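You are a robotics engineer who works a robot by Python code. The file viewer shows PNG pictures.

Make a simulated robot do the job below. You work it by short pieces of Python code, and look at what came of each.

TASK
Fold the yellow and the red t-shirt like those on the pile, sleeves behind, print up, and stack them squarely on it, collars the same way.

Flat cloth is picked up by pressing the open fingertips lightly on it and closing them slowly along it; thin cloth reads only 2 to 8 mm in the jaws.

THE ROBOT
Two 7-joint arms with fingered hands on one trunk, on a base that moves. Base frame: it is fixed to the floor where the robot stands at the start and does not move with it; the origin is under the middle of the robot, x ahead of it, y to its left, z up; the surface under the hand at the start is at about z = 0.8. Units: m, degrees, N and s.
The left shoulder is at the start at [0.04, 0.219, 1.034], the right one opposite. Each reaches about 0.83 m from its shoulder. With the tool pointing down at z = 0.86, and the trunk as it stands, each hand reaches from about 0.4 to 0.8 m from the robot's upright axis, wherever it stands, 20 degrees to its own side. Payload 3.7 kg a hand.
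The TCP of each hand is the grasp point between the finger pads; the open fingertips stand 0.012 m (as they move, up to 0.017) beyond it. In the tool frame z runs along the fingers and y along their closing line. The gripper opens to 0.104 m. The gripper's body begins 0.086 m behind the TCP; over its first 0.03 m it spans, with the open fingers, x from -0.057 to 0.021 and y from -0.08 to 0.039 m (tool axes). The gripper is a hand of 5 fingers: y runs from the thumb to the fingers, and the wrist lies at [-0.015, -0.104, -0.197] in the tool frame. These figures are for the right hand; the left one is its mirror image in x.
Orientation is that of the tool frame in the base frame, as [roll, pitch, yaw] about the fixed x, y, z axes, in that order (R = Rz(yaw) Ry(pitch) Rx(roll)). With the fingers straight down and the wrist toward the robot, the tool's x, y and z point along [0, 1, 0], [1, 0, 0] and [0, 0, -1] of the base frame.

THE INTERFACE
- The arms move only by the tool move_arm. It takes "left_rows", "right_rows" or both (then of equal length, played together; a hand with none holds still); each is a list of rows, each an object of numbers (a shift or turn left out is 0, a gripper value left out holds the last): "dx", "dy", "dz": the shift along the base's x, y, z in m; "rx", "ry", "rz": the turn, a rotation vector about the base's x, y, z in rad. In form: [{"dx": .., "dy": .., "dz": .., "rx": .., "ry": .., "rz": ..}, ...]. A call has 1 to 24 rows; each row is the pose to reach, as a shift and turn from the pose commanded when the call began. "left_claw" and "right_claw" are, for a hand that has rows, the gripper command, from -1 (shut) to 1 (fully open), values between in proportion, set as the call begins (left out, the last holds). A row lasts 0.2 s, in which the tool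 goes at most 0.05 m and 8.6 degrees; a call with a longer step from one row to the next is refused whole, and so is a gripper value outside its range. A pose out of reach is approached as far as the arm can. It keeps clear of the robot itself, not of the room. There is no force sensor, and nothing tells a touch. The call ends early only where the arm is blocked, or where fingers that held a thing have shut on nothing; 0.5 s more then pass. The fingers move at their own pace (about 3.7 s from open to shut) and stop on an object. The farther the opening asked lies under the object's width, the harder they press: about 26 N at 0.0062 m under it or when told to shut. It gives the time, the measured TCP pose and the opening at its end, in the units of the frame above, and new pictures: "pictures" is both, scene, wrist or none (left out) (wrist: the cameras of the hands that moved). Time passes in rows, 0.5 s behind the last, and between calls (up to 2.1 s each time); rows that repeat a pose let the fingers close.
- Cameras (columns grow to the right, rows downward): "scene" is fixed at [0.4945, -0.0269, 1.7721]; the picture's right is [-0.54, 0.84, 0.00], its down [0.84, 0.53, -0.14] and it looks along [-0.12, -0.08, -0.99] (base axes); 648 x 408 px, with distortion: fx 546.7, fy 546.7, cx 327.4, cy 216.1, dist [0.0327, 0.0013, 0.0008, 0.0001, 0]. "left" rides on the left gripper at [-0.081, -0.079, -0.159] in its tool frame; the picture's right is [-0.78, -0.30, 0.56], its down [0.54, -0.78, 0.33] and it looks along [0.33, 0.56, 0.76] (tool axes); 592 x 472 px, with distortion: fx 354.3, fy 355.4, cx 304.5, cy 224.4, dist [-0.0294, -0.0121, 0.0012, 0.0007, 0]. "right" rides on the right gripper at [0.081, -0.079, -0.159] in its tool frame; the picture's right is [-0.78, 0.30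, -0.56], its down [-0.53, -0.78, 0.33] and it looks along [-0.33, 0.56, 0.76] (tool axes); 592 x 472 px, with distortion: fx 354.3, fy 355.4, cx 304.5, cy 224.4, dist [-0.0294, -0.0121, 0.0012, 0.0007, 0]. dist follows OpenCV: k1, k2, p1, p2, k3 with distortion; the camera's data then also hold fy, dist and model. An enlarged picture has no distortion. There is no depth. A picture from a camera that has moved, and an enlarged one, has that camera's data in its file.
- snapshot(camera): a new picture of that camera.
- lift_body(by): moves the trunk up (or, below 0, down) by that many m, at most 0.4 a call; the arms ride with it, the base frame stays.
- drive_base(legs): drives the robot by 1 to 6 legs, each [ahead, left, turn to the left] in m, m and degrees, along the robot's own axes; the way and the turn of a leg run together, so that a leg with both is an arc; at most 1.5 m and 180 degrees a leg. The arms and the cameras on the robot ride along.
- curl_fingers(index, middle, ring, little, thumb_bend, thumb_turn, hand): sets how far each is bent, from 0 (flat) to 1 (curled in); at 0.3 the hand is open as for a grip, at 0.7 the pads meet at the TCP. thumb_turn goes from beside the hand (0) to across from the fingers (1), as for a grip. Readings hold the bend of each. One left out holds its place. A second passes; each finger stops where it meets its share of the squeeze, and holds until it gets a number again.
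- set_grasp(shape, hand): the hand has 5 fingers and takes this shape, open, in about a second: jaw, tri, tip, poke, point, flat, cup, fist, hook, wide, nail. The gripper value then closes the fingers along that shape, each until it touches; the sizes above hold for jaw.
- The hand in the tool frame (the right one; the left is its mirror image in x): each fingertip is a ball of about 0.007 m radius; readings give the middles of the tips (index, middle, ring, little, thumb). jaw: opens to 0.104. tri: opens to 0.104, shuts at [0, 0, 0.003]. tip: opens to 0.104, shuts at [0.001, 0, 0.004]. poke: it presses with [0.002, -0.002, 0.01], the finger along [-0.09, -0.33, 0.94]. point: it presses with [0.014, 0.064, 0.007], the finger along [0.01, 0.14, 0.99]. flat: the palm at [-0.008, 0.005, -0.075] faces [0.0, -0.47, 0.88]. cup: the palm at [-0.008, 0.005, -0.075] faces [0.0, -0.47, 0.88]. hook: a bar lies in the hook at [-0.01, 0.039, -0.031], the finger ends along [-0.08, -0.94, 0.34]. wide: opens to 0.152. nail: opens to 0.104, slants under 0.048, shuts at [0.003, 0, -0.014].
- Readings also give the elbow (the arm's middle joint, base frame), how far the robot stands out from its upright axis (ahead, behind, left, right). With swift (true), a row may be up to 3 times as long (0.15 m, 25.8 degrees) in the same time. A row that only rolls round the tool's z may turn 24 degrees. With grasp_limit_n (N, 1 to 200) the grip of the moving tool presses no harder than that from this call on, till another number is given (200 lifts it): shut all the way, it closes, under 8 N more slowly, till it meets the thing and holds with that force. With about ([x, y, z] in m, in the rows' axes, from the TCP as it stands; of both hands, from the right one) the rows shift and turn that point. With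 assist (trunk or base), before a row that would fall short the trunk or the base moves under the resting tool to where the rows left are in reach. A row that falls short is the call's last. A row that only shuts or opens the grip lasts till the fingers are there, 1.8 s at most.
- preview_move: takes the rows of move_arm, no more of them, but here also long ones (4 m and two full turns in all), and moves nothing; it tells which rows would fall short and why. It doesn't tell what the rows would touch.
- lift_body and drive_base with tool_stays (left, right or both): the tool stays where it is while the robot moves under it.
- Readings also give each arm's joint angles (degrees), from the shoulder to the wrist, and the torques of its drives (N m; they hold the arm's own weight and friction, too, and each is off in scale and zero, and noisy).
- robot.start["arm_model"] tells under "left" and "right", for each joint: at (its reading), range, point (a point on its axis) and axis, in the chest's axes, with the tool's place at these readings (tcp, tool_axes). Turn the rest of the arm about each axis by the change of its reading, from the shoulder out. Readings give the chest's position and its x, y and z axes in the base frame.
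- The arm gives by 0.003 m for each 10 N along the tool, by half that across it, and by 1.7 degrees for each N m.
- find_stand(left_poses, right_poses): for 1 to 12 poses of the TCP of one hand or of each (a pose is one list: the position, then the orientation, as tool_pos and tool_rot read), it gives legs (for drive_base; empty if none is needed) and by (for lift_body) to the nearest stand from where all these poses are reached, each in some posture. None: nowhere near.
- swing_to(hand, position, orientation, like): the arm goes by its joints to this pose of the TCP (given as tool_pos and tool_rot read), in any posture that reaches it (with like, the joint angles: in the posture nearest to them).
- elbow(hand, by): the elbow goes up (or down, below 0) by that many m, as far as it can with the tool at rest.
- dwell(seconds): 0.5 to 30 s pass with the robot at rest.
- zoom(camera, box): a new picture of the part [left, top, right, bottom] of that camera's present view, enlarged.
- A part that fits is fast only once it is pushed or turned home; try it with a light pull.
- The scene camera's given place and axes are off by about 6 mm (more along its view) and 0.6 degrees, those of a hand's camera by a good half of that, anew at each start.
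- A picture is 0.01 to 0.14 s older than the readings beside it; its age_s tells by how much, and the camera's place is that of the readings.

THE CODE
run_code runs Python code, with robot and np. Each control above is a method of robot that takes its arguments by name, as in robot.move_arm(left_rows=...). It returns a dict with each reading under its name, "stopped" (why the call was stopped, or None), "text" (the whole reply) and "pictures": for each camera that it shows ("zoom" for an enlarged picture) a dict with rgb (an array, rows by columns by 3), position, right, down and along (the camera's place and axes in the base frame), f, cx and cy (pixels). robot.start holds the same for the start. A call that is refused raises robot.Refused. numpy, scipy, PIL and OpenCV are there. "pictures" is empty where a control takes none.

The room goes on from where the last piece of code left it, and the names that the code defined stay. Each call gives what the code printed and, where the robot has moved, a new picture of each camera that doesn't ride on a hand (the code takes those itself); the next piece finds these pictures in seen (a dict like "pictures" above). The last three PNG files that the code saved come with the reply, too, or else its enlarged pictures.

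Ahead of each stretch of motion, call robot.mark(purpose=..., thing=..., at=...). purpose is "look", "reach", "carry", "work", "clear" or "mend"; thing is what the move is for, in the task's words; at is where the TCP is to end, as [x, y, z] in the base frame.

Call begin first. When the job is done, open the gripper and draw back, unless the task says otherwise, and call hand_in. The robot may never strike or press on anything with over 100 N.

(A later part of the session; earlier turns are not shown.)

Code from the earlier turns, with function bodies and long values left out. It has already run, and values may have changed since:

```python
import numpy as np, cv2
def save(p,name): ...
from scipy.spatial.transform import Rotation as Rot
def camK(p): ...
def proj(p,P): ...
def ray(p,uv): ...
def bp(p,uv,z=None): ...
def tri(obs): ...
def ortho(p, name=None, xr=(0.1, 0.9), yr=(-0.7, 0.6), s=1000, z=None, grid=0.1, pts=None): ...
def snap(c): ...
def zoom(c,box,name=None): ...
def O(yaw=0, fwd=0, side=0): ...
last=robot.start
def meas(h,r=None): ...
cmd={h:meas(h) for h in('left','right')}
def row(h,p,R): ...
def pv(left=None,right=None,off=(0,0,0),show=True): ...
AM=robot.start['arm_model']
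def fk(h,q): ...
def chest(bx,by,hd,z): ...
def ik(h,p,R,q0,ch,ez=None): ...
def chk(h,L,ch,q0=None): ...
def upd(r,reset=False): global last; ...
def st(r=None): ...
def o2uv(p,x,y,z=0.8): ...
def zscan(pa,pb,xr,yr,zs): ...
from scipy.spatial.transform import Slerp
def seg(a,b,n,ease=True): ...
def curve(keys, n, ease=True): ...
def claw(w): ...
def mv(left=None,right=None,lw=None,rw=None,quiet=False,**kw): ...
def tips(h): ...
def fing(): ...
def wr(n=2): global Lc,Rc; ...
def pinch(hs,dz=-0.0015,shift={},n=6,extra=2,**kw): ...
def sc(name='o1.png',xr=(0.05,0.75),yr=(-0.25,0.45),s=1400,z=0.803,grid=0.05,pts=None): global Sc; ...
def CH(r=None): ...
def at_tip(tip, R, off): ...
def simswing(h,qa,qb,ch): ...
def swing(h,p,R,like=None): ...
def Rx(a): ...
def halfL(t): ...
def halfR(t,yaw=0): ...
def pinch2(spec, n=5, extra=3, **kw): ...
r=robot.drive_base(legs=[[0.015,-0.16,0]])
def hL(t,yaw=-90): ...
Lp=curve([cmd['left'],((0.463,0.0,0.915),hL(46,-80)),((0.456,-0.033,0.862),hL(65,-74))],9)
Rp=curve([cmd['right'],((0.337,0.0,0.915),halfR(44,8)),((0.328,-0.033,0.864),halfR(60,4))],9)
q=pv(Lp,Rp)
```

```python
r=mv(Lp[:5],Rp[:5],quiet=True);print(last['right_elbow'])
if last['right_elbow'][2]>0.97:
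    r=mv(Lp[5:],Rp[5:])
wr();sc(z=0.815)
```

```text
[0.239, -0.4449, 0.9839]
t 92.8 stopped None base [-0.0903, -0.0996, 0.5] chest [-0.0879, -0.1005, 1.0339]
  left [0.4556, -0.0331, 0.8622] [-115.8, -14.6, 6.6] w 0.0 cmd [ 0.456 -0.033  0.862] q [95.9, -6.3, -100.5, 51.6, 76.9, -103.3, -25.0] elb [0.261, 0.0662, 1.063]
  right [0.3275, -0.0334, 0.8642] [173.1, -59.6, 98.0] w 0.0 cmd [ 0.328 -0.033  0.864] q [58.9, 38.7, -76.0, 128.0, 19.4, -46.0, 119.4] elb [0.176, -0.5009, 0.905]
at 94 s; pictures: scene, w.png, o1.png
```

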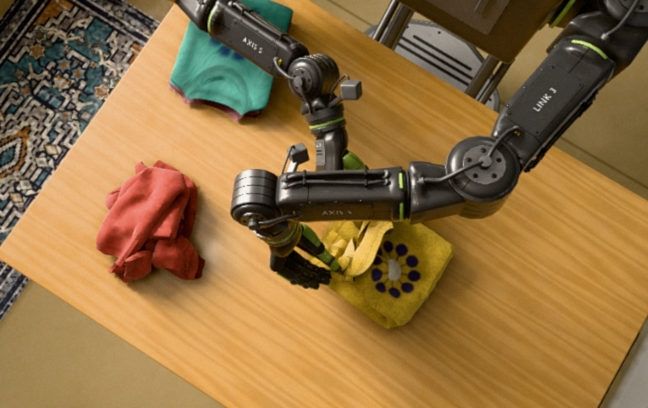

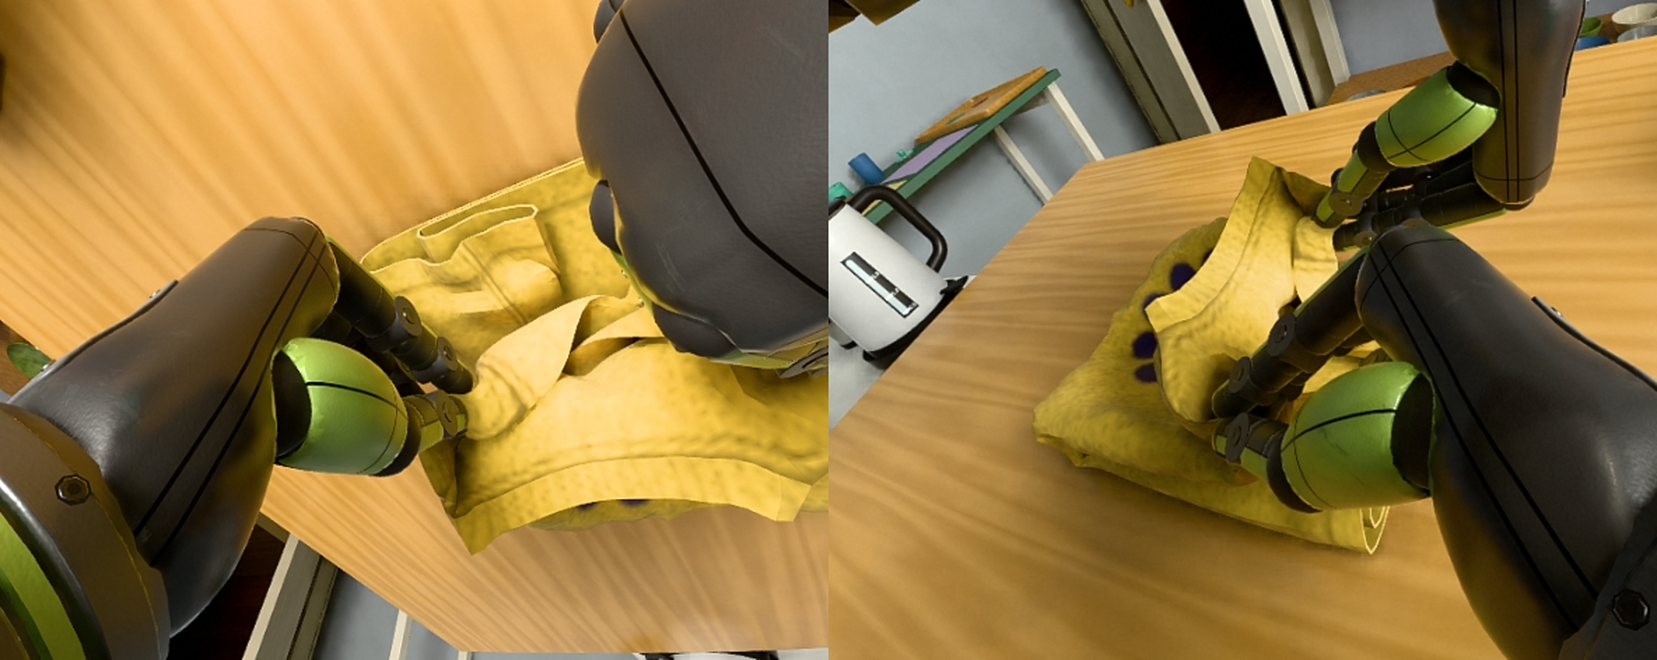

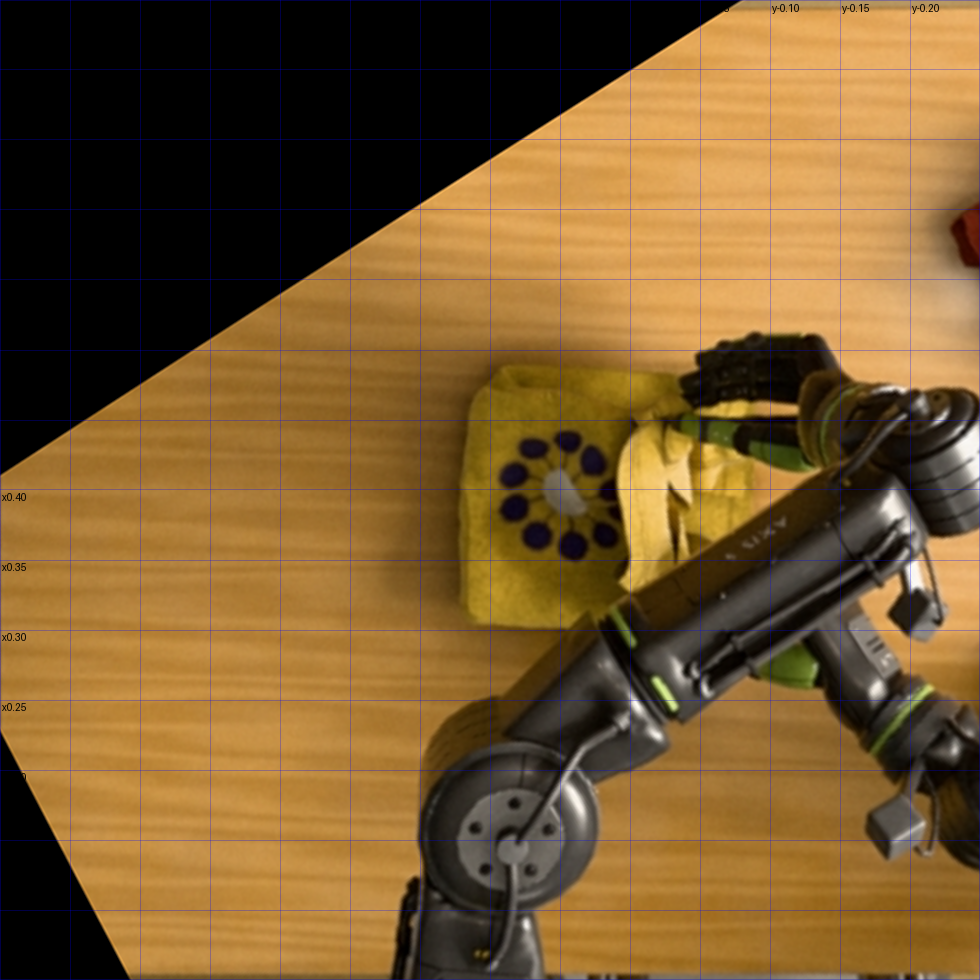

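```python
robot.mark(purpose='clear',thing='yellow t-shirt',at=[0.456,-0.1,0.9])
r=robot.elbow(hand='right',by=0.08);upd(r);st()
Lp=seg(cmd['left'],((0.456,-0.04,0.862),hL(70,-74)),4);Rp=seg(cmd['right'],((0.328,-0.04,0.866),halfR(64,4)),4)
Lp+=curve([Lp[-1],((0.456,-0.08,0.868),hL(64,-74)),((0.456,-0.11,0.895),hL(42,-76))],6)
Rp+=curve([Rp[-1],((0.326,-0.08,0.872),halfR(58,4)),((0.324,-0.11,0.895),halfR(38,2))],6)
q=pv(Lp,Rp)
if 'every row' in q['text']:
    r=mv(Lp,Rp,0.036,0.036);wr();sc(z=0.815)
```

```text
t 96.0 stopped None base [-0.0903, -0.0996, 0.5] chest [-0.0876, -0.1008, 1.0332]
  left [0.4559, -0.0338, 0.8622] [-115.8, -14.5, 6.5] w 0.0 cmd [ 0.456 -0.033  0.862] q [96.0, -6.4, -100.4, 51.6, 77.0, -103.3, -25.1] elb [0.261, 0.0662, 1.063]
  right [0.3276, -0.0342, 0.8637] [173.0, -59.8, 97.9] w 0.0 cmd [ 0.328 -0.033  0.864] q [79.8, 39.6, -98.7, 128.1, 8.5, -41.7, 144.0] elb [0.2042, -0.5049, 0.9852]
every row is in reach
left fingertips at the last pose, as now bent (base frame): [[0.45, -0.112, 0.887], [0.469, -0.108, 0.892], [0.483, -0.105, 0.9], [0.498, -0.112, 0.91], [0.455, -0.104, 0.897]]
right fingertips at the last pose, as now bent (base frame): [[0.326, -0.102, 0.896], [0.328, -0.112, 0.886], [0.325, -0.132, 0.878], [0.326, -0.151, 0.878], [0.315, -0.107, 0.892]]
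t 99.4 stopped None base [-0.0903, -0.0996, 0.5] chest [-0.0878, -0.1014, 1.0339]
  left [0.4554, -0.1097, 0.8952] [-138.6, -9.4, 10.6] w 0.037 cmd [ 0.456 -0.11   0.895] q [97.4, -6.9, -86.2, 47.8, 83.1, -97.0, -25.3] elb [0.2588, 0.0629, 1.0761]
  right [0.3234, -0.1093, 0.8951] [178.2, -37.9, 92.7] w 0.0348 cmd [ 0.324 -0.11   0.895] q [111.0, 44.2, -111.6, 134.0, 44.8, -46.7, 124.6] elb [0.1791, -0.5261, 1.1141]
at 99 s; pictures: scene, w.png, o1.png
```

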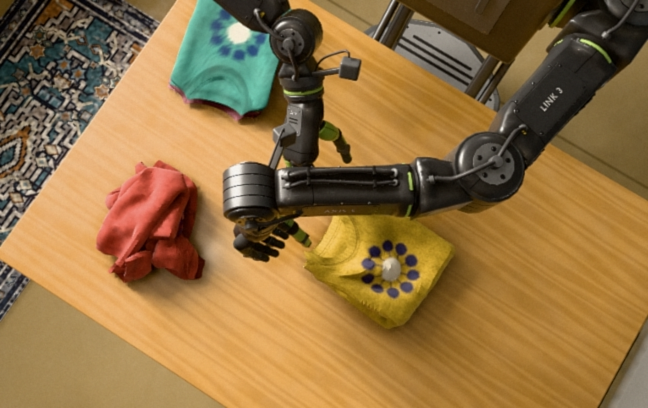

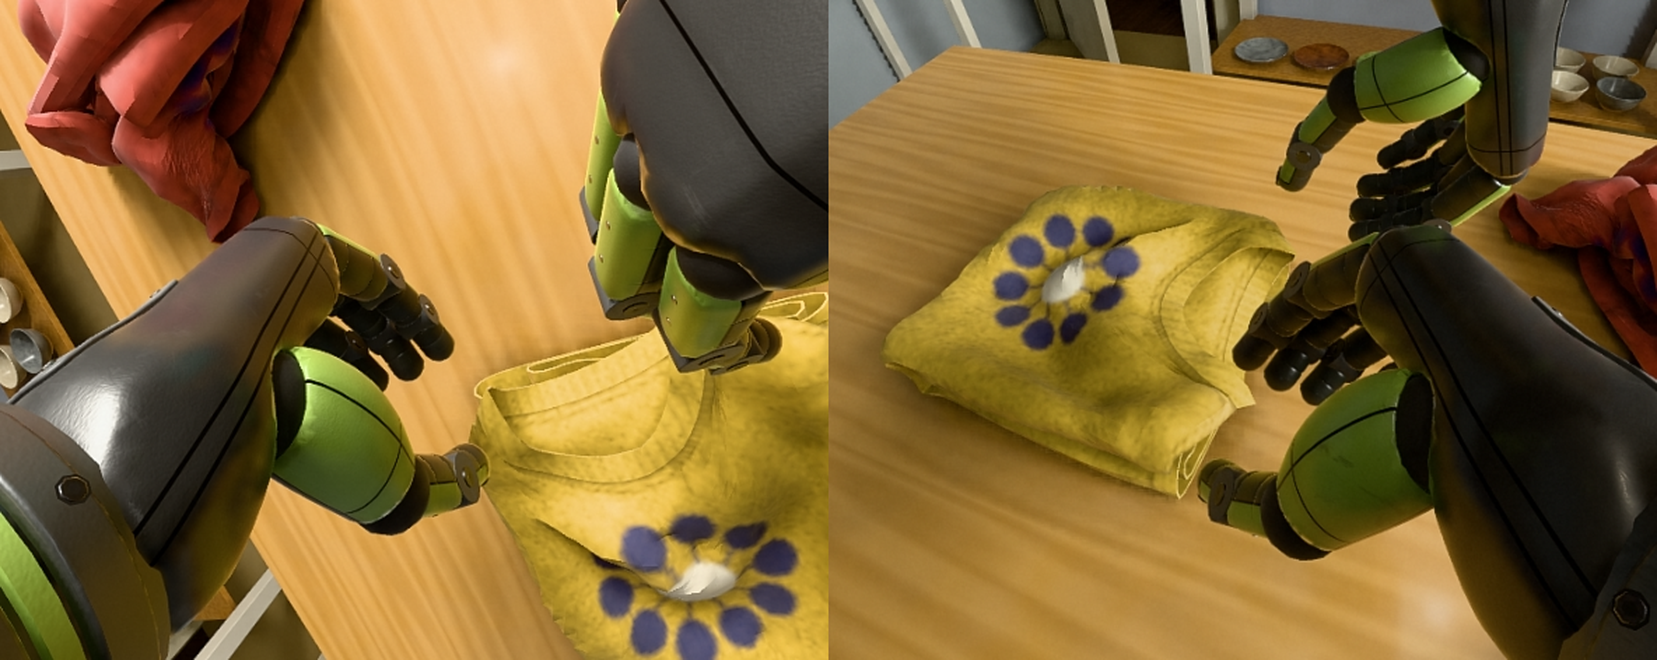

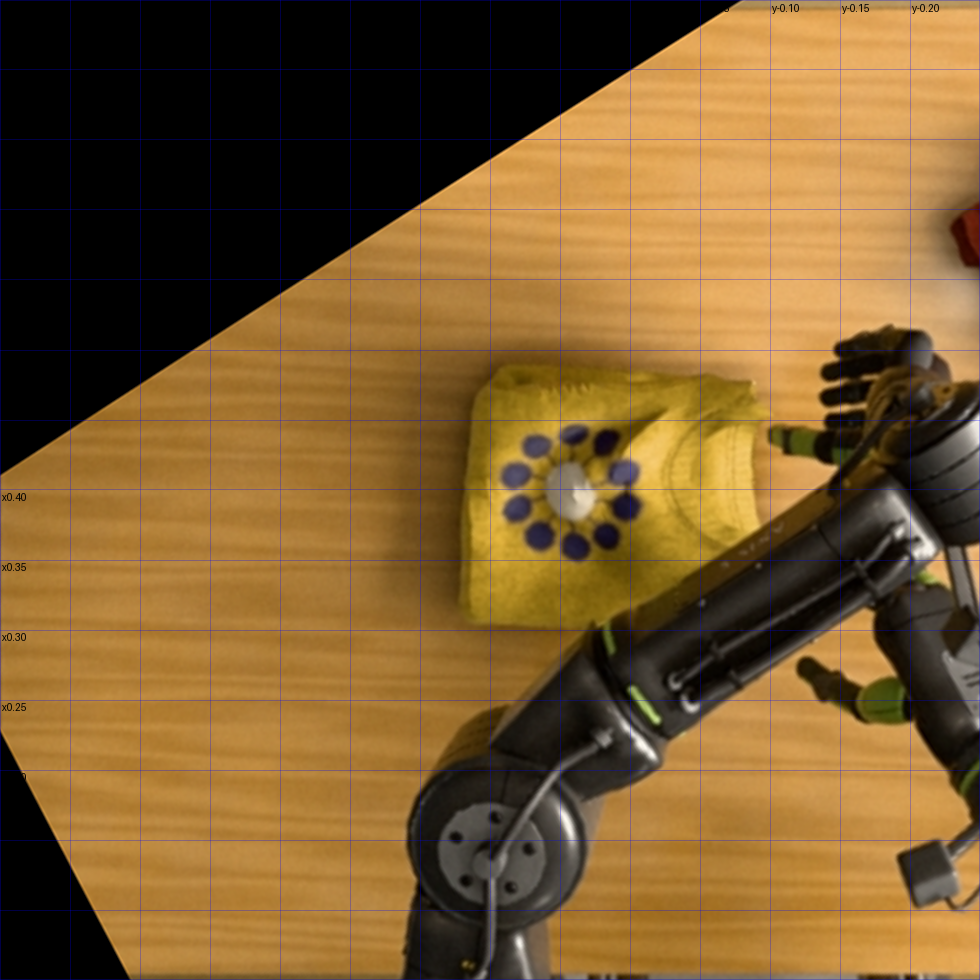

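```python
TH44=np.array([0,-0.0295,0.003])
RL=O(-90,5);RR_=O(8,5)
gL=(at_tip((0.455,0.138,0.805),RL,TH44),RL);gR=(at_tip((0.289,0.092,0.805),RR_,TH44),RR_)
print(gL[0],gR[0])
Lp=curve([cmd['left'],((0.456,-0.02,0.915),hL(20,-84)),((0.455,0.08,0.895),O(-90,2)),(gL[0]+[0,0,0.055],RL)],10)
Rp=curve([cmd['right'],((0.32,-0.03,0.915),halfR(18,5)),((0.318,0.07,0.895),O(8,3)),(gR[0]+[0,0,0.055],RR_)],10)
q=pv(Lp+[gL],Rp+[gR])
if 'every row' in q['text']:
    robot.mark(purpose='reach',thing='yellow t-shirt',at=[float(v) for v in gL[0]])
    r=mv(Lp,Rp,0.044,0.044);wr();print(tips('left'),tips('right'))
    ortho(Lc,'o1.png',xr=(0.25,0.55),yr=(-0.1,0.2),s=2500,z=0.812,grid=0.02,pts=list(tips('left')));ortho(Rc,'o2.png',xr=(0.25,0.55),yr=(-0.1,0.2),s=2500,z=0.812,grid=0.02,pts=list(tips('right')))
```

```text
[0.455      0.10887372 0.81055968] [0.31784282 0.09605359 0.81055968]
every row is in reach
left fingertips at the last pose, as now bent (base frame): [[0.449, 0.084, 0.809], [0.466, 0.084, 0.809], [0.483, 0.083, 0.812], [0.498, 0.083, 0.826], [0.454, 0.136, 0.806]]
right fingertips at the last pose, as now bent (base frame): [[0.342, 0.106, 0.809], [0.344, 0.089, 0.809], [0.347, 0.073, 0.813], [0.349, 0.057, 0.825], [0.292, 0.093, 0.805]]
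t 102.6 stopped None base [-0.0903, -0.0996, 0.5] chest [-0.0877, -0.0977, 1.0332]
  left [0.4553, 0.1086, 0.8655] [175.2, -0.1, -0.1] w 0.0427 cmd [0.455  0.1089 0.8656] q [76.3, 40.4, -59.3, 67.3, 109.7, -87.9, -64.1] elb [0.1959, 0.3131, 0.9839]
  right [0.3183, 0.0959, 0.8654] [175.0, 0.2, 97.9] w 0.0421 cmd [0.3178 0.0961 0.8656] q [107.5, -14.4, -100.1, 91.4, 64.7, -82.4, 102.9] elb [0.2399, -0.2201, 1.1221]
[[0.4495 0.0796 0.8647]
 [0.4664 0.0789 0.864 ]
 [0.4831 0.0785 0.8675]
 [0.4978 0.0781 0.8807]
 [0.4554 0.1374 0.8593]] [[0.3468 0.1057 0.864 ]
 [0.3488 0.0893 0.864 ]
 [0.3517 0.0729 0.8678]
 [0.3541 0.0571 0.8802]
 [0.289  0.0922 0.8593]]
at 103 s; pictures: scene, w.png, o1.png, o2.png
```

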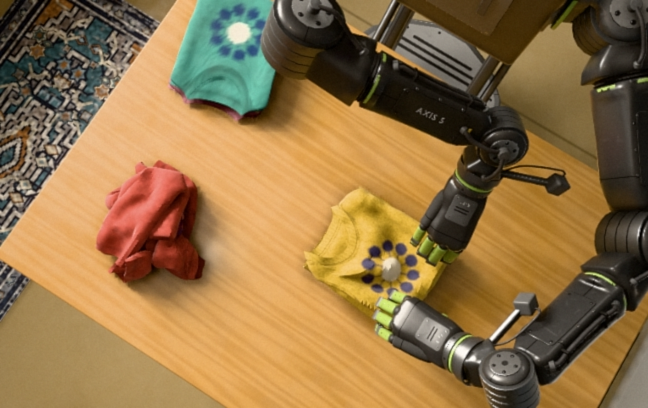

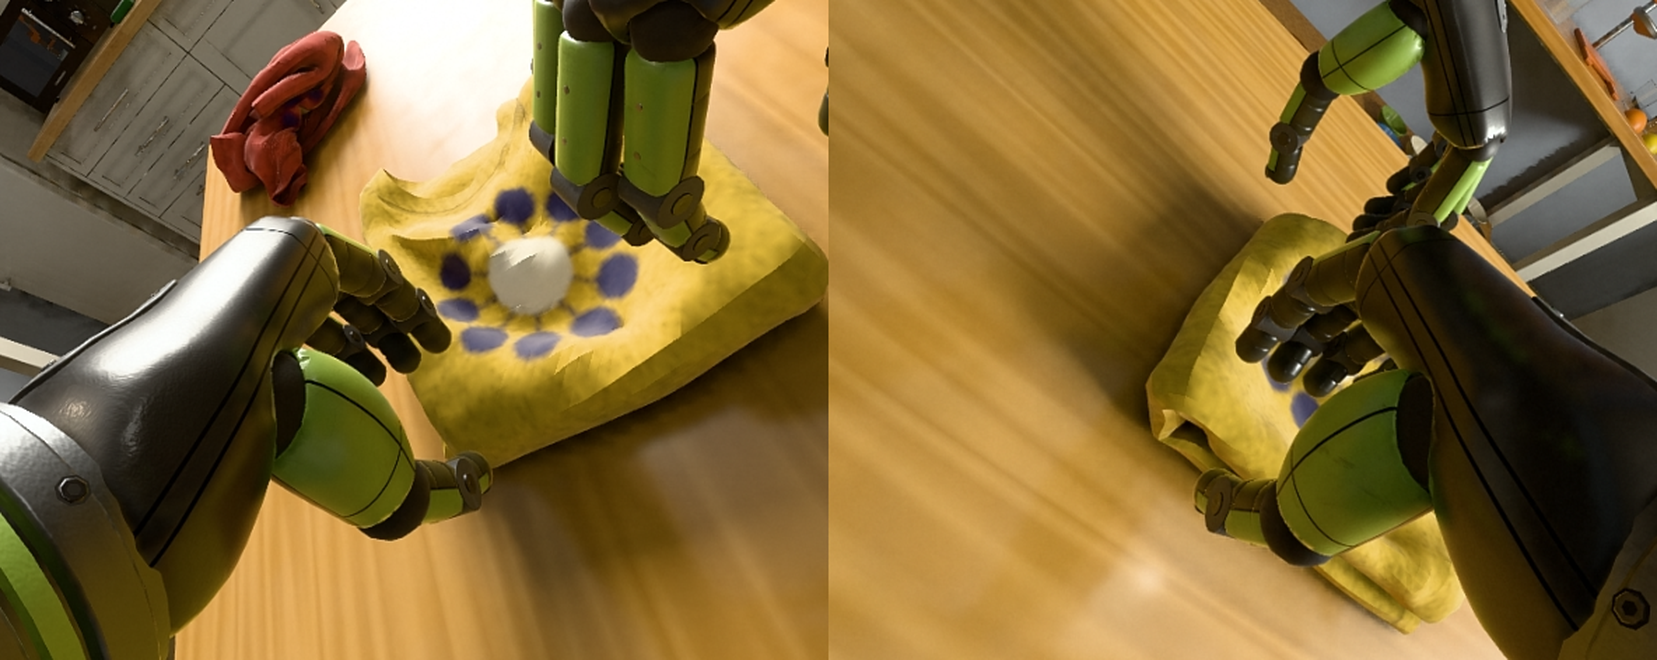

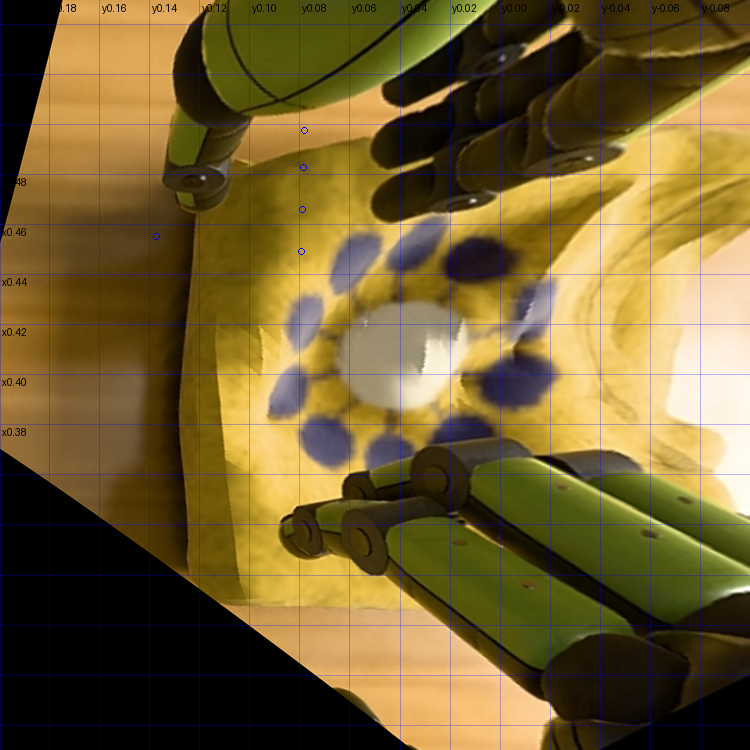

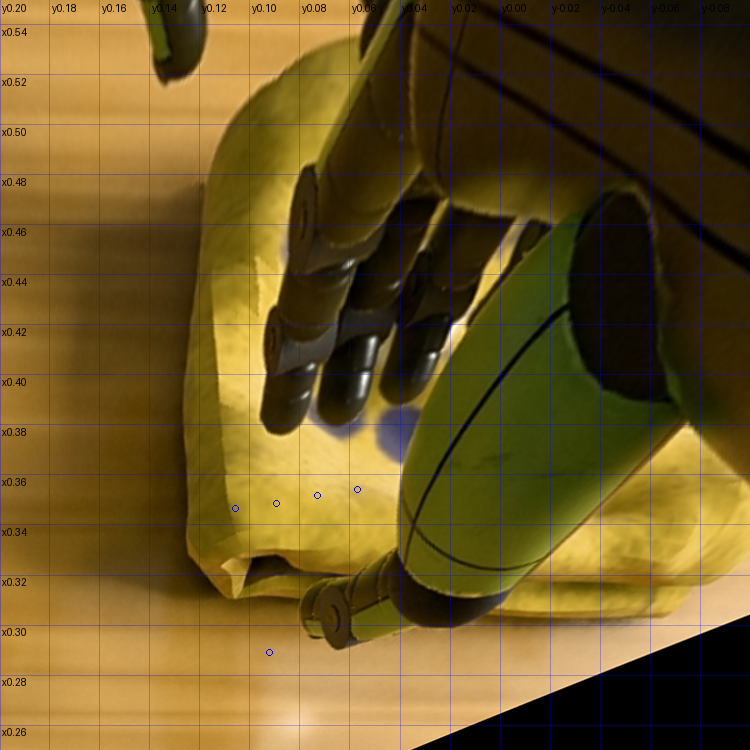

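```python
gL=(at_tip((0.455,0.135,0.8045),RL,TH44),RL);gR=(at_tip((0.293,0.09,0.8055),RR_,TH44),RR_)
r=mv(seg(cmd['left'],gL,6),seg(cmd['right'],gR,6));wr();print(tips('left'),tips('right'));fing()
```

```text
t 104.2 stopped None base [-0.0903, -0.0996, 0.5] chest [-0.0889, -0.0979, 1.0333]
  left [0.4543, 0.1059, 0.8114] [175.1, -0.2, -0.1] w 0.0429 cmd [0.455  0.1059 0.8101] q [70.7, 40.3, -60.1, 67.3, 108.4, -83.2, -67.9] elb [0.191, 0.312, 0.9591]
  right [0.3221, 0.0949, 0.8137] [174.7, 0.2, 98.0] w 0.0421 cmd [0.3218 0.0941 0.8111] q [93.7, -13.7, -98.9, 90.9, 51.3, -87.1, 101.2] elb [0.254, -0.223, 1.05]
[[0.4485 0.0769 0.8107]
 [0.4654 0.0762 0.81  ]
 [0.4823 0.0768 0.8148]
 [0.4968 0.0754 0.8267]
 [0.4544 0.1347 0.8051]] [[0.3505 0.1047 0.8125]
 [0.3526 0.0884 0.8124]
 [0.3555 0.0719 0.8163]
 [0.3579 0.0562 0.8287]
 [0.2929 0.0912 0.8075]]
left bend [0.53, 0.53, 0.53, 0.53, 0.53, 1.0] 
 tool [[-0.0058, 0.0288, 0.0032], [0.0111, 0.0294, 0.004], [0.0281, 0.0292, -0.0008], [0.0426, 0.0316, -0.0125], [0.0, -0.0292, 0.0038]] 
 tq [22.6, 1.19, 5.01, 1.17, 0.31, 0.16, 0.0]
right bend [0.53, 0.54, 0.53, 0.53, 0.54, 1.0] 
 tool [[0.0058, 0.0293, 0.0039], [-0.0107, 0.0291, 0.004], [-0.0274, 0.03, 0.0003], [-0.0434, 0.0313, -0.012], [0.0004, -0.0299, 0.0035]] 
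 tq [12.28, 0.17, 3.9, -0.96, -0.38, -0.06, -0.09]
at 105 s; pictures: scene, w.png
```

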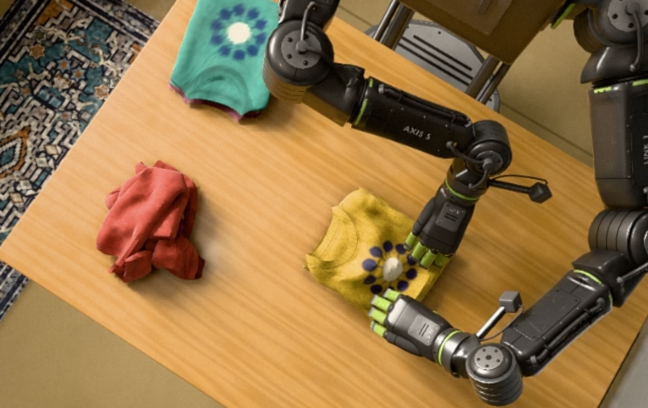

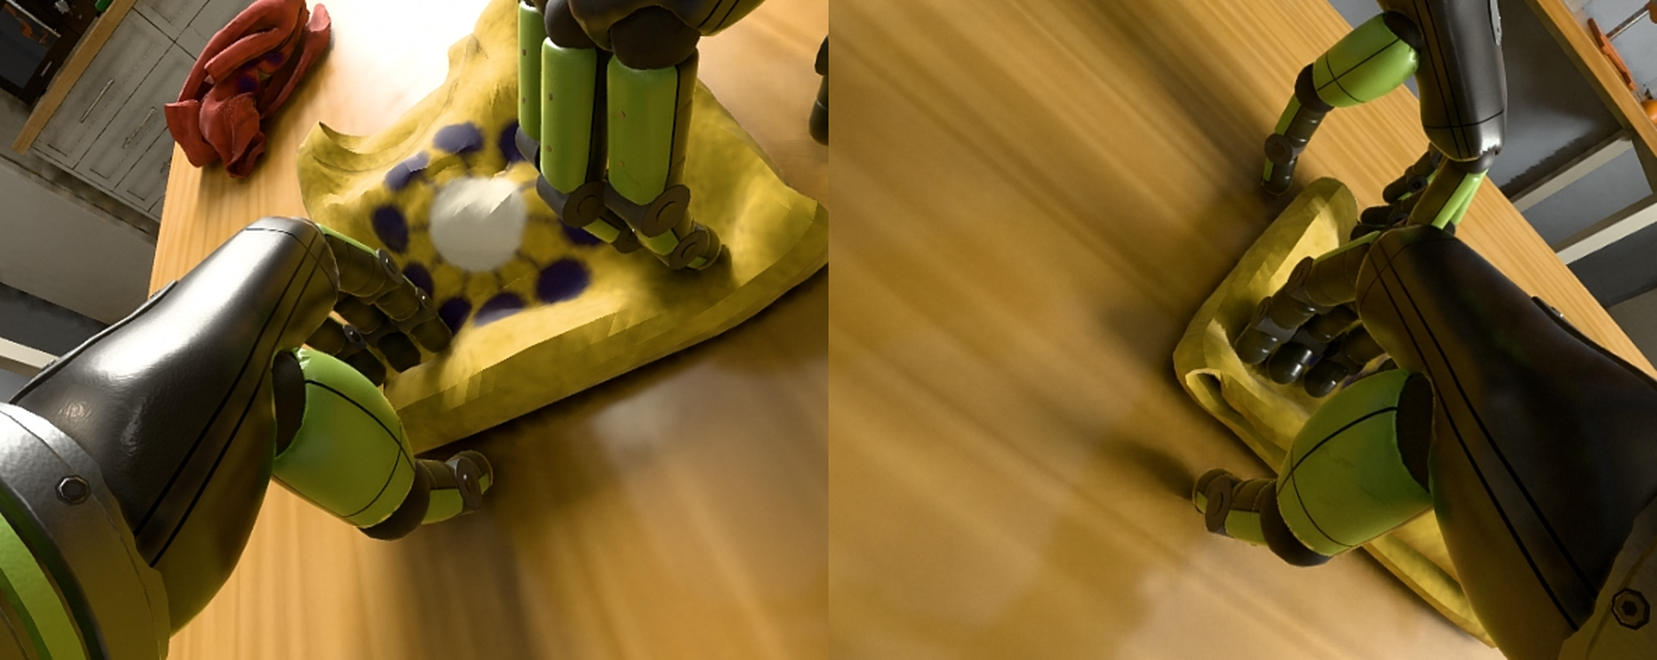

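```python
robot.mark(purpose='carry',thing='yellow t-shirt',at=[0.14,-0.36,0.86])
r=pinch2({'left':(0,0.021),'right':(0.0005,0.021)},n=7,extra=2);fing()
Lp=seg(cmd['left'],(cmd['left'][0]+[0,0.004,0.045],O(-90,5)),4);Rp=seg(cmd['right'],(cmd['right'][0]+[-0.012,-0.003,0.045],O(8,5)),4)
r=mv(Lp,Rp);wr();fing()
```

```text
t 107.0 stopped None base [-0.0902, -0.0996, 0.5] chest [-0.089, -0.0983, 1.0354]
  left [0.4545, 0.0844, 0.8133] [174.8, -0.3, -0.1] w 0.0 cmd [0.455  0.0849 0.8101] q [70.6, 38.8, -60.6, 68.7, 107.7, -81.6, -65.7] elb [0.1952, 0.3051, 0.9588]
  right [0.3441, 0.0973, 0.8149] [174.7, 0.2, 97.9] w 0.0003 cmd [0.3426 0.097  0.8116] q [84.2, -13.0, -90.9, 86.5, 42.0, -91.4, 91.2] elb [0.254, -0.2272, 1.0049]
left bend [0.69, 0.71, 0.72, 0.72, 0.66, 1.0] 
 tool [[-0.0057, 0.004, 0.005], [0.0114, 0.0036, 0.0049], [0.0289, 0.0005, -0.0002], [0.0425, 0.0019, -0.0116], [0.0001, -0.0161, 0.0042]] 
 tq [20.38, 2.18, 3.55, 0.81, 0.02, 0.1, 0.08]
right bend [0.7, 0.71, 0.72, 0.72, 0.67, 1.0] 
 tool [[0.0075, 0.0053, 0.0043], [-0.0106, 0.0047, 0.0042], [-0.0282, 0.0005, -0.0002], [-0.0428, 0.0025, -0.0115], [-0.0002, -0.0129, 0.0029]] 
 tq [10.89, -2.19, 3.61, 0.93, 0.22, 0.07, -0.05]
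t 108.5 stopped None base [-0.0903, -0.0996, 0.5] chest [-0.0878, -0.098, 1.0349]
  left [0.4545, 0.0889, 0.856] [175.0, -0.1, -0.1] w 0.0 cmd [0.455  0.0889 0.8551] q [75.6, 39.4, -60.9, 69.0, 109.7, -84.9, -62.8] elb [0.199, 0.3081, 0.9809]
  right [0.3312, 0.0934, 0.8571] [174.9, 0.3, 97.9] w 0.0 cmd [0.3306 0.094  0.8566] q [89.7, -12.6, -87.9, 89.9, 47.5, -95.0, 92.1] elb [0.2561, -0.2291, 1.035]
left bend [0.69, 0.71, 0.72, 0.72, 0.67, 1.0] 
 tool [[-0.0057, 0.004, 0.005], [0.014, 0.0026, 0.0052], [0.0289, 0.0005, -0.0002], [0.0425, 0.0019, -0.0116], [0.0006, -0.0138, 0.0037]] 
 tq [24.24, 1.48, 6.41, 0.58, 0.33, 0.68, -0.05]
right bend [0.67, 0.71, 0.72, 0.72, 0.68, 1.0] 
 tool [[0.0056, 0.0051, 0.0052], [-0.0143, 0.0039, 0.0038], [-0.028, 0.0005, -0.0003], [-0.0428, 0.0025, -0.0115], [-0.0003, -0.0108, 0.0031]] 
 tq [12.98, -1.98, 5.55, 0.84, -0.44, 0.27, 0.01]
at 109 s; pictures: scene, w.png
```

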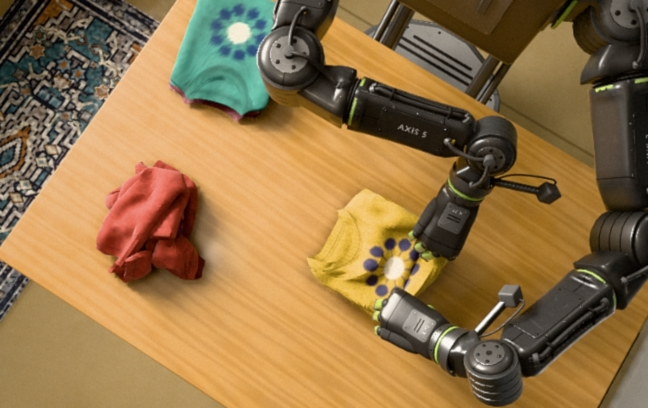

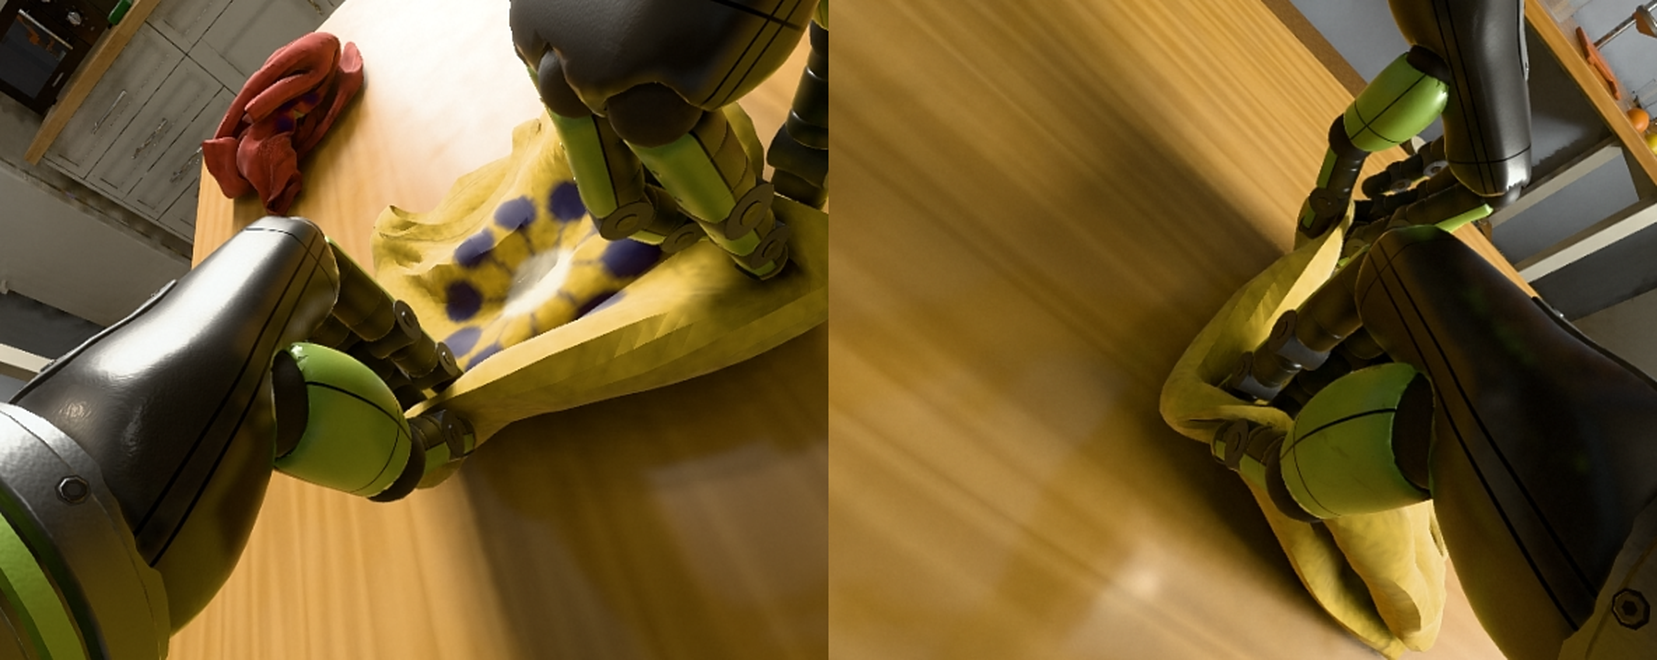

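```python
HOLD={'left':(0.062,O(0,5)),'right':(-0.062,O(98,5))}   # lateral place, orientation when the collar points along +x
def pk(c,ang,tilt=0):
    Rz=Rot.from_euler('z',ang,degrees=True);T=Rot.from_euler('y',-tilt,degrees=True)
    return {h:(np.array(c,float)+Rz.apply([0,l,0]),Rz*T*R) for h,(l,R) in HOLD.items()}
PA=16.0;PF=np.array([0.117,-0.428]);au=np.array([np.cos(np.radians(PA)),np.sin(np.radians(PA))])
def pp(u,z,tilt=0,v=0): 
    c=PF+au*u+np.array([-au[1],au[0]])*v;return pk((c[0],c[1],z),PA,tilt)
def feas(seq,ch,q0s,show=False):
    w=0;out={}
    for h in('left','right'):
        q=np.array(q0s[h],float);rg=np.array(AM[h]['range']);mm=99;ez=9
        for s in seq:
            q,e,a,pts=ik(h,s[h][0],s[h][1],q,ch);w=max(w,e+a*0.002);mm=min(mm,np.min(np.minimum(q-rg[:,0],rg[:,1]-q)));ez=min(ez,pts[3][2])
            if show: print(h,np.round(s[h][0],3),'err %.3f %.1f'%(e,a),np.round(q).astype(int),'elb',np.round(pts[3],2))
        out[h]=(round(mm),round(ez,2))
    return round(w,3),out
q0={'left':[90,45,-80,100,70,-85,50],'right':[90,40,-88,80,120,-60,-70]}
seq=[pp(0.23,1.06,15),pp(0.12,0.95,10),pp(0.03,0.865,0)]
for bx in(-0.2,-0.26):
  for by in(-0.3,-0.38,-0.46):
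    for hd in(0,15,30):
        print(bx,by,hd,feas(seq,chest(bx,by,hd,1.1),q0))
```

```text
-0.2 -0.3 0 (np.float64(0.0), {'left': (3, np.float64(1.1)), 'right': (26, np.float64(1.08))})
-0.2 -0.3 15 (np.float64(0.0), {'left': (3, np.float64(1.07)), 'right': (25, np.float64(1.09))})
-0.2 -0.3 30 (np.float64(0.019), {'left': (3, np.float64(0.98)), 'right': (17, np.float64(1.1))})
-0.2 -0.38 0 (np.float64(0.0), {'left': (3, np.float64(1.11)), 'right': (31, np.float64(1.08))})
-0.2 -0.38 15 (np.float64(0.0), {'left': (3, np.float64(1.06)), 'right': (23, np.float64(1.09))})
-0.2 -0.38 30 (np.float64(0.0), {'left': (11, np.float64(1.06)), 'right': (13, np.float64(1.1))})
-0.2 -0.46 0 (np.float64(0.015), {'left': (3, np.float64(1.11)), 'right': (33, np.float64(1.08))})
-0.2 -0.46 15 (np.float64(0.0), {'left': (3, np.float64(1.04)), 'right': (25, np.float64(1.09))})
-0.2 -0.46 30 (np.float64(0.0), {'left': (13, np.float64(1.05)), 'right': (13, np.float64(1.09))})
-0.26 -0.3 0 (np.float64(0.0), {'left': (3, np.float64(1.07)), 'right': (10, np.float64(1.07))})
-0.26 -0.3 15 (np.float64(0.0), {'left': (10, np.float64(1.07)), 'right': (23, np.float64(1.09))})
-0.26 -0.3 30 (np.float64(0.031), {'left': (3, np.float64(1.02)), 'right': (23, np.float64(1.1))})
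-0.26 -0.38 0 (np.float64(0.001), {'left': (3, np.float64(1.06)), 'right': (6, np.float64(1.07))})
-0.26 -0.38 15 (np.float64(0.0), {'left': (9, np.float64(1.05)), 'right': (29, np.float64(1.09))})
-0.26 -0.38 30 (np.float64(0.0), {'left': (7, np.float64(1.07)), 'right': (26, np.float64(1.1))})
-0.26 -0.46 0 (np.float64(0.011), {'left': (4, np.float64(1.04)), 'right': (6, np.float64(1.09))})
-0.26 -0.46 15 (np.float64(0.0), {'left': (12, np.float64(1.05)), 'right': (33, np.float64(1.08))})
-0.26 -0.46 30 (np.float64(0.0), {'left': (19, np.float64(1.06)), 'right': (26, np.float64(1.09))})
at 109 s; pictures: none, as the robot has not moved
```

```python
r=robot.lift_body(by=0.07);upd(r,True);st()
ks=[pk((0.392,0.02,1.01),-88,5),pk((0.39,-0.07,1.075),-55,10),pk((0.39,-0.176,1.10),0.5,15)]
Lp=curve([cmd['left']]+[k['left'] for k in ks],20);Rp=curve([cmd['right']]+[k['right'] for k in ks],20)
def both(keys,n):
    # keys: list of dicts hand->pose; one common timing for both hands
    from scipy.interpolate import PchipInterpolator
    d=[max(max(np.linalg.norm(np.array(b[h][0])-a[h][0]),(b[h][1]*a[h][1].inv()).magnitude()*0.33) for h in('left','right')) for a,b in zip(keys[:-1],keys[1:])]
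    s=np.r_[0,np.cumsum(np.maximum(d,1e-4))];s/=s[-1];out=[]
    for h in('left','right'):
        f=PchipInterpolator(s,np.array([k[h][0] for k in keys],float));g=Slerp(s,Rot.concatenate([k[h][1] for k in keys]));L=[]
        for i in range(1,n+1):
            t=i/n;t=min(1,0.6*t+0.4*(3*t*t-2*t**3));L.append((f(t),g(t)))
        out.append(L)
    return out
Lp,Rp=both([dict(cmd)]+ks,20)
print([round(float(np.linalg.norm(a[0]-b[0])),3) for a,b in zip(Lp,Rp)])
q=pv(Lp,Rp)
```

```text
t 110.0 stopped None base [-0.0903, -0.0996, 0.5] chest [-0.0869, -0.0974, 1.104]
  left [0.4551, 0.0891, 0.9238] [175.0, 0.0, 0.0] w 0.0 cmd [0.4551 0.0891 0.9238] q [75.6, 39.4, -61.1, 69.0, 109.8, -84.8, -62.8] elb [0.199, 0.3081, 1.0498]
  right [0.3312, 0.0939, 0.9259] [175.0, 0.3, 97.9] w 0.0 cmd [0.3312 0.0939 0.9259] q [90.1, -12.6, -88.1, 90.0, 47.9, -94.9, 92.3] elb [0.2559, -0.2291, 1.105]
[0.124, 0.125, 0.125, 0.124, 0.124, 0.123, 0.122, 0.123, 0.124, 0.124, 0.124, 0.123, 0.123, 0.122, 0.122, 0.121, 0.122, 0.122, 0.123, 0.124]
every row is in reach
left fingertips at the last pose, as now bent (base frame): [[0.394, -0.12, 1.098], [0.393, -0.1, 1.098], [0.389, -0.086, 1.102], [0.385, -0.071, 1.113], [0.377, -0.113, 1.093]]
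right fingertips at the last pose, as now bent (base frame): [[0.384, -0.233, 1.095], [0.403, -0.232, 1.101], [0.416, -0.234, 1.108], [0.428, -0.231, 1.123], [0.392, -0.249, 1.097]]
at 110 s; pictures: scene
```

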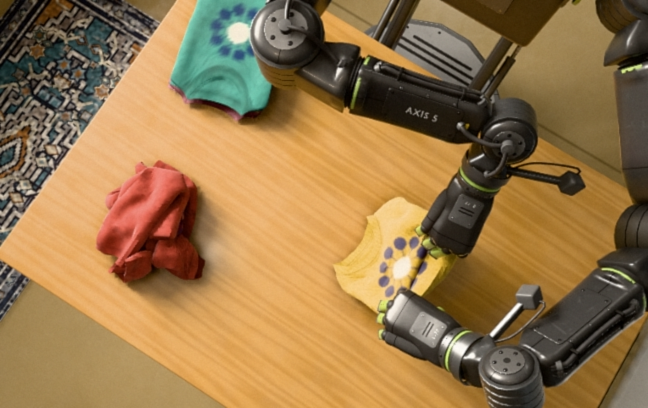

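```python
r=mv(Lp,Rp);wr();fing()
Z=zoom('scene',[200,60,440,260],'z1.png')
```

```text
t 117.2 stopped None base [-0.0903, -0.0996, 0.5] chest [-0.0874, -0.1013, 1.1034]
  left [0.3893, -0.1164, 1.1018] [160.1, -0.2, 90.7] w 0.0 cmd [ 0.3895 -0.114   1.1   ] q [107.0, 15.3, -77.9, 110.5, 53.4, -102.8, 87.1] elb [0.2448, 0.1849, 1.199]
  right [0.3905, -0.2396, 1.1003] [176.5, 14.6, -171.4] w 0.0 cmd [ 0.3905 -0.238   1.1   ] q [93.8, 43.8, -59.6, 89.4, 115.5, -86.2, -50.5] elb [0.1919, -0.5251, 1.1299]
left bend [0.69, 0.7, 0.72, 0.72, 0.67, 1.0] 
 tool [[-0.0057, 0.004, 0.005], [0.0138, 0.0041, 0.0051], [0.0278, 0.0001, 0.0012], [0.0425, 0.0019, -0.0116], [0.003, -0.014, 0.0026]] 
 tq [21.09, 1.45, 5.81, -3.54, -0.68, -0.11, -0.01]
right bend [0.66, 0.71, 0.72, 0.72, 0.7, 1.0] 
 tool [[0.0069, 0.0068, 0.0048], [-0.013, 0.0012, 0.0041], [-0.028, 0.0005, -0.0003], [-0.0428, 0.0025, -0.0115], [0.0036, -0.0098, 0.0029]] 
 tq [15.58, -1.19, 5.11, -0.26, 0.01, 0.59, -0.01]
at 119 s; pictures: scene, w.png, z1.png
```

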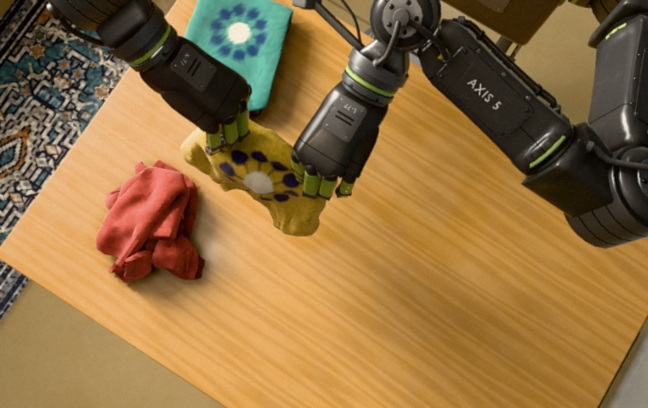

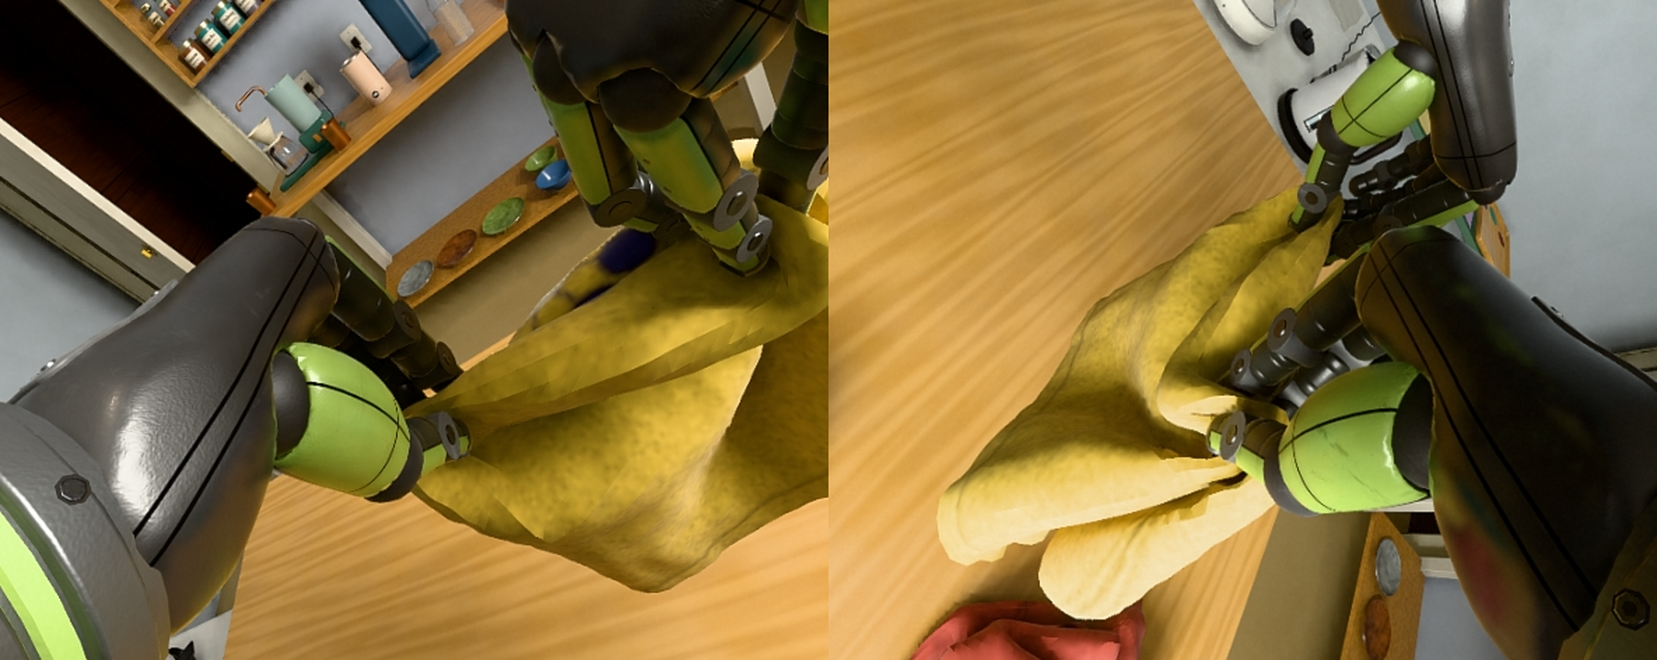

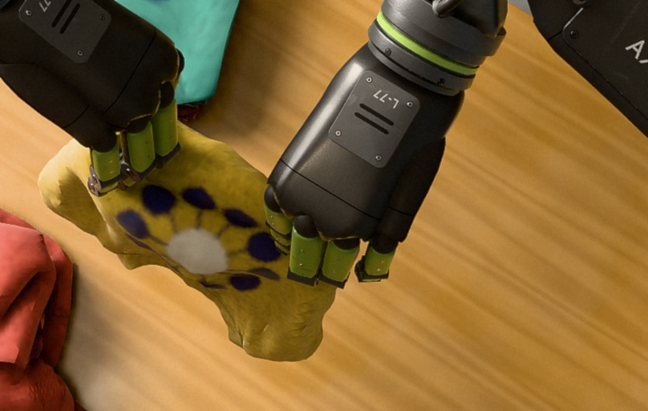

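```python
def drive_to(x,y,hd,**kw):
    bx,by,h0=last['robot x, y, heading'];th=np.radians(hd-h0)
    d=Rot.from_euler('z',-(np.radians(h0)+th/2)).apply([x-bx,y-by,0])
    k=1 if abs(th)<1e-3 else (th/2)/np.sin(th/2)
    r=robot.drive_base(legs=[[float(d[0]*k),float(d[1]*k),float(hd-h0)]],**kw);upd(r,True);st();return r
r=drive_to(-0.26,-0.38,15);wr()
Z=zoom('scene',[100,0,340,150],'z1.png')
```

```text
t 122.0 stopped None base [-0.2595, -0.38, 14.7] chest [-0.258, -0.3789, 1.1036]
  left [0.2075, -0.2745, 1.1023] [160.1, -0.2, 105.1] w 0.0 cmd [ 0.2075 -0.2745  1.1023] q [107.0, 15.2, -77.9, 110.5, 53.4, -102.7, 87.0] elb [-0.0071, -0.018, 1.1989]
  right [0.239, -0.3929, 1.1008] [176.7, 14.8, -156.9] w 0.0 cmd [ 0.239  -0.3929  1.1008] q [93.9, 43.8, -59.6, 89.6, 115.4, -86.2, -50.5] elb [0.1189, -0.7191, 1.13]
at 124 s; pictures: scene, w.png, z1.png
```

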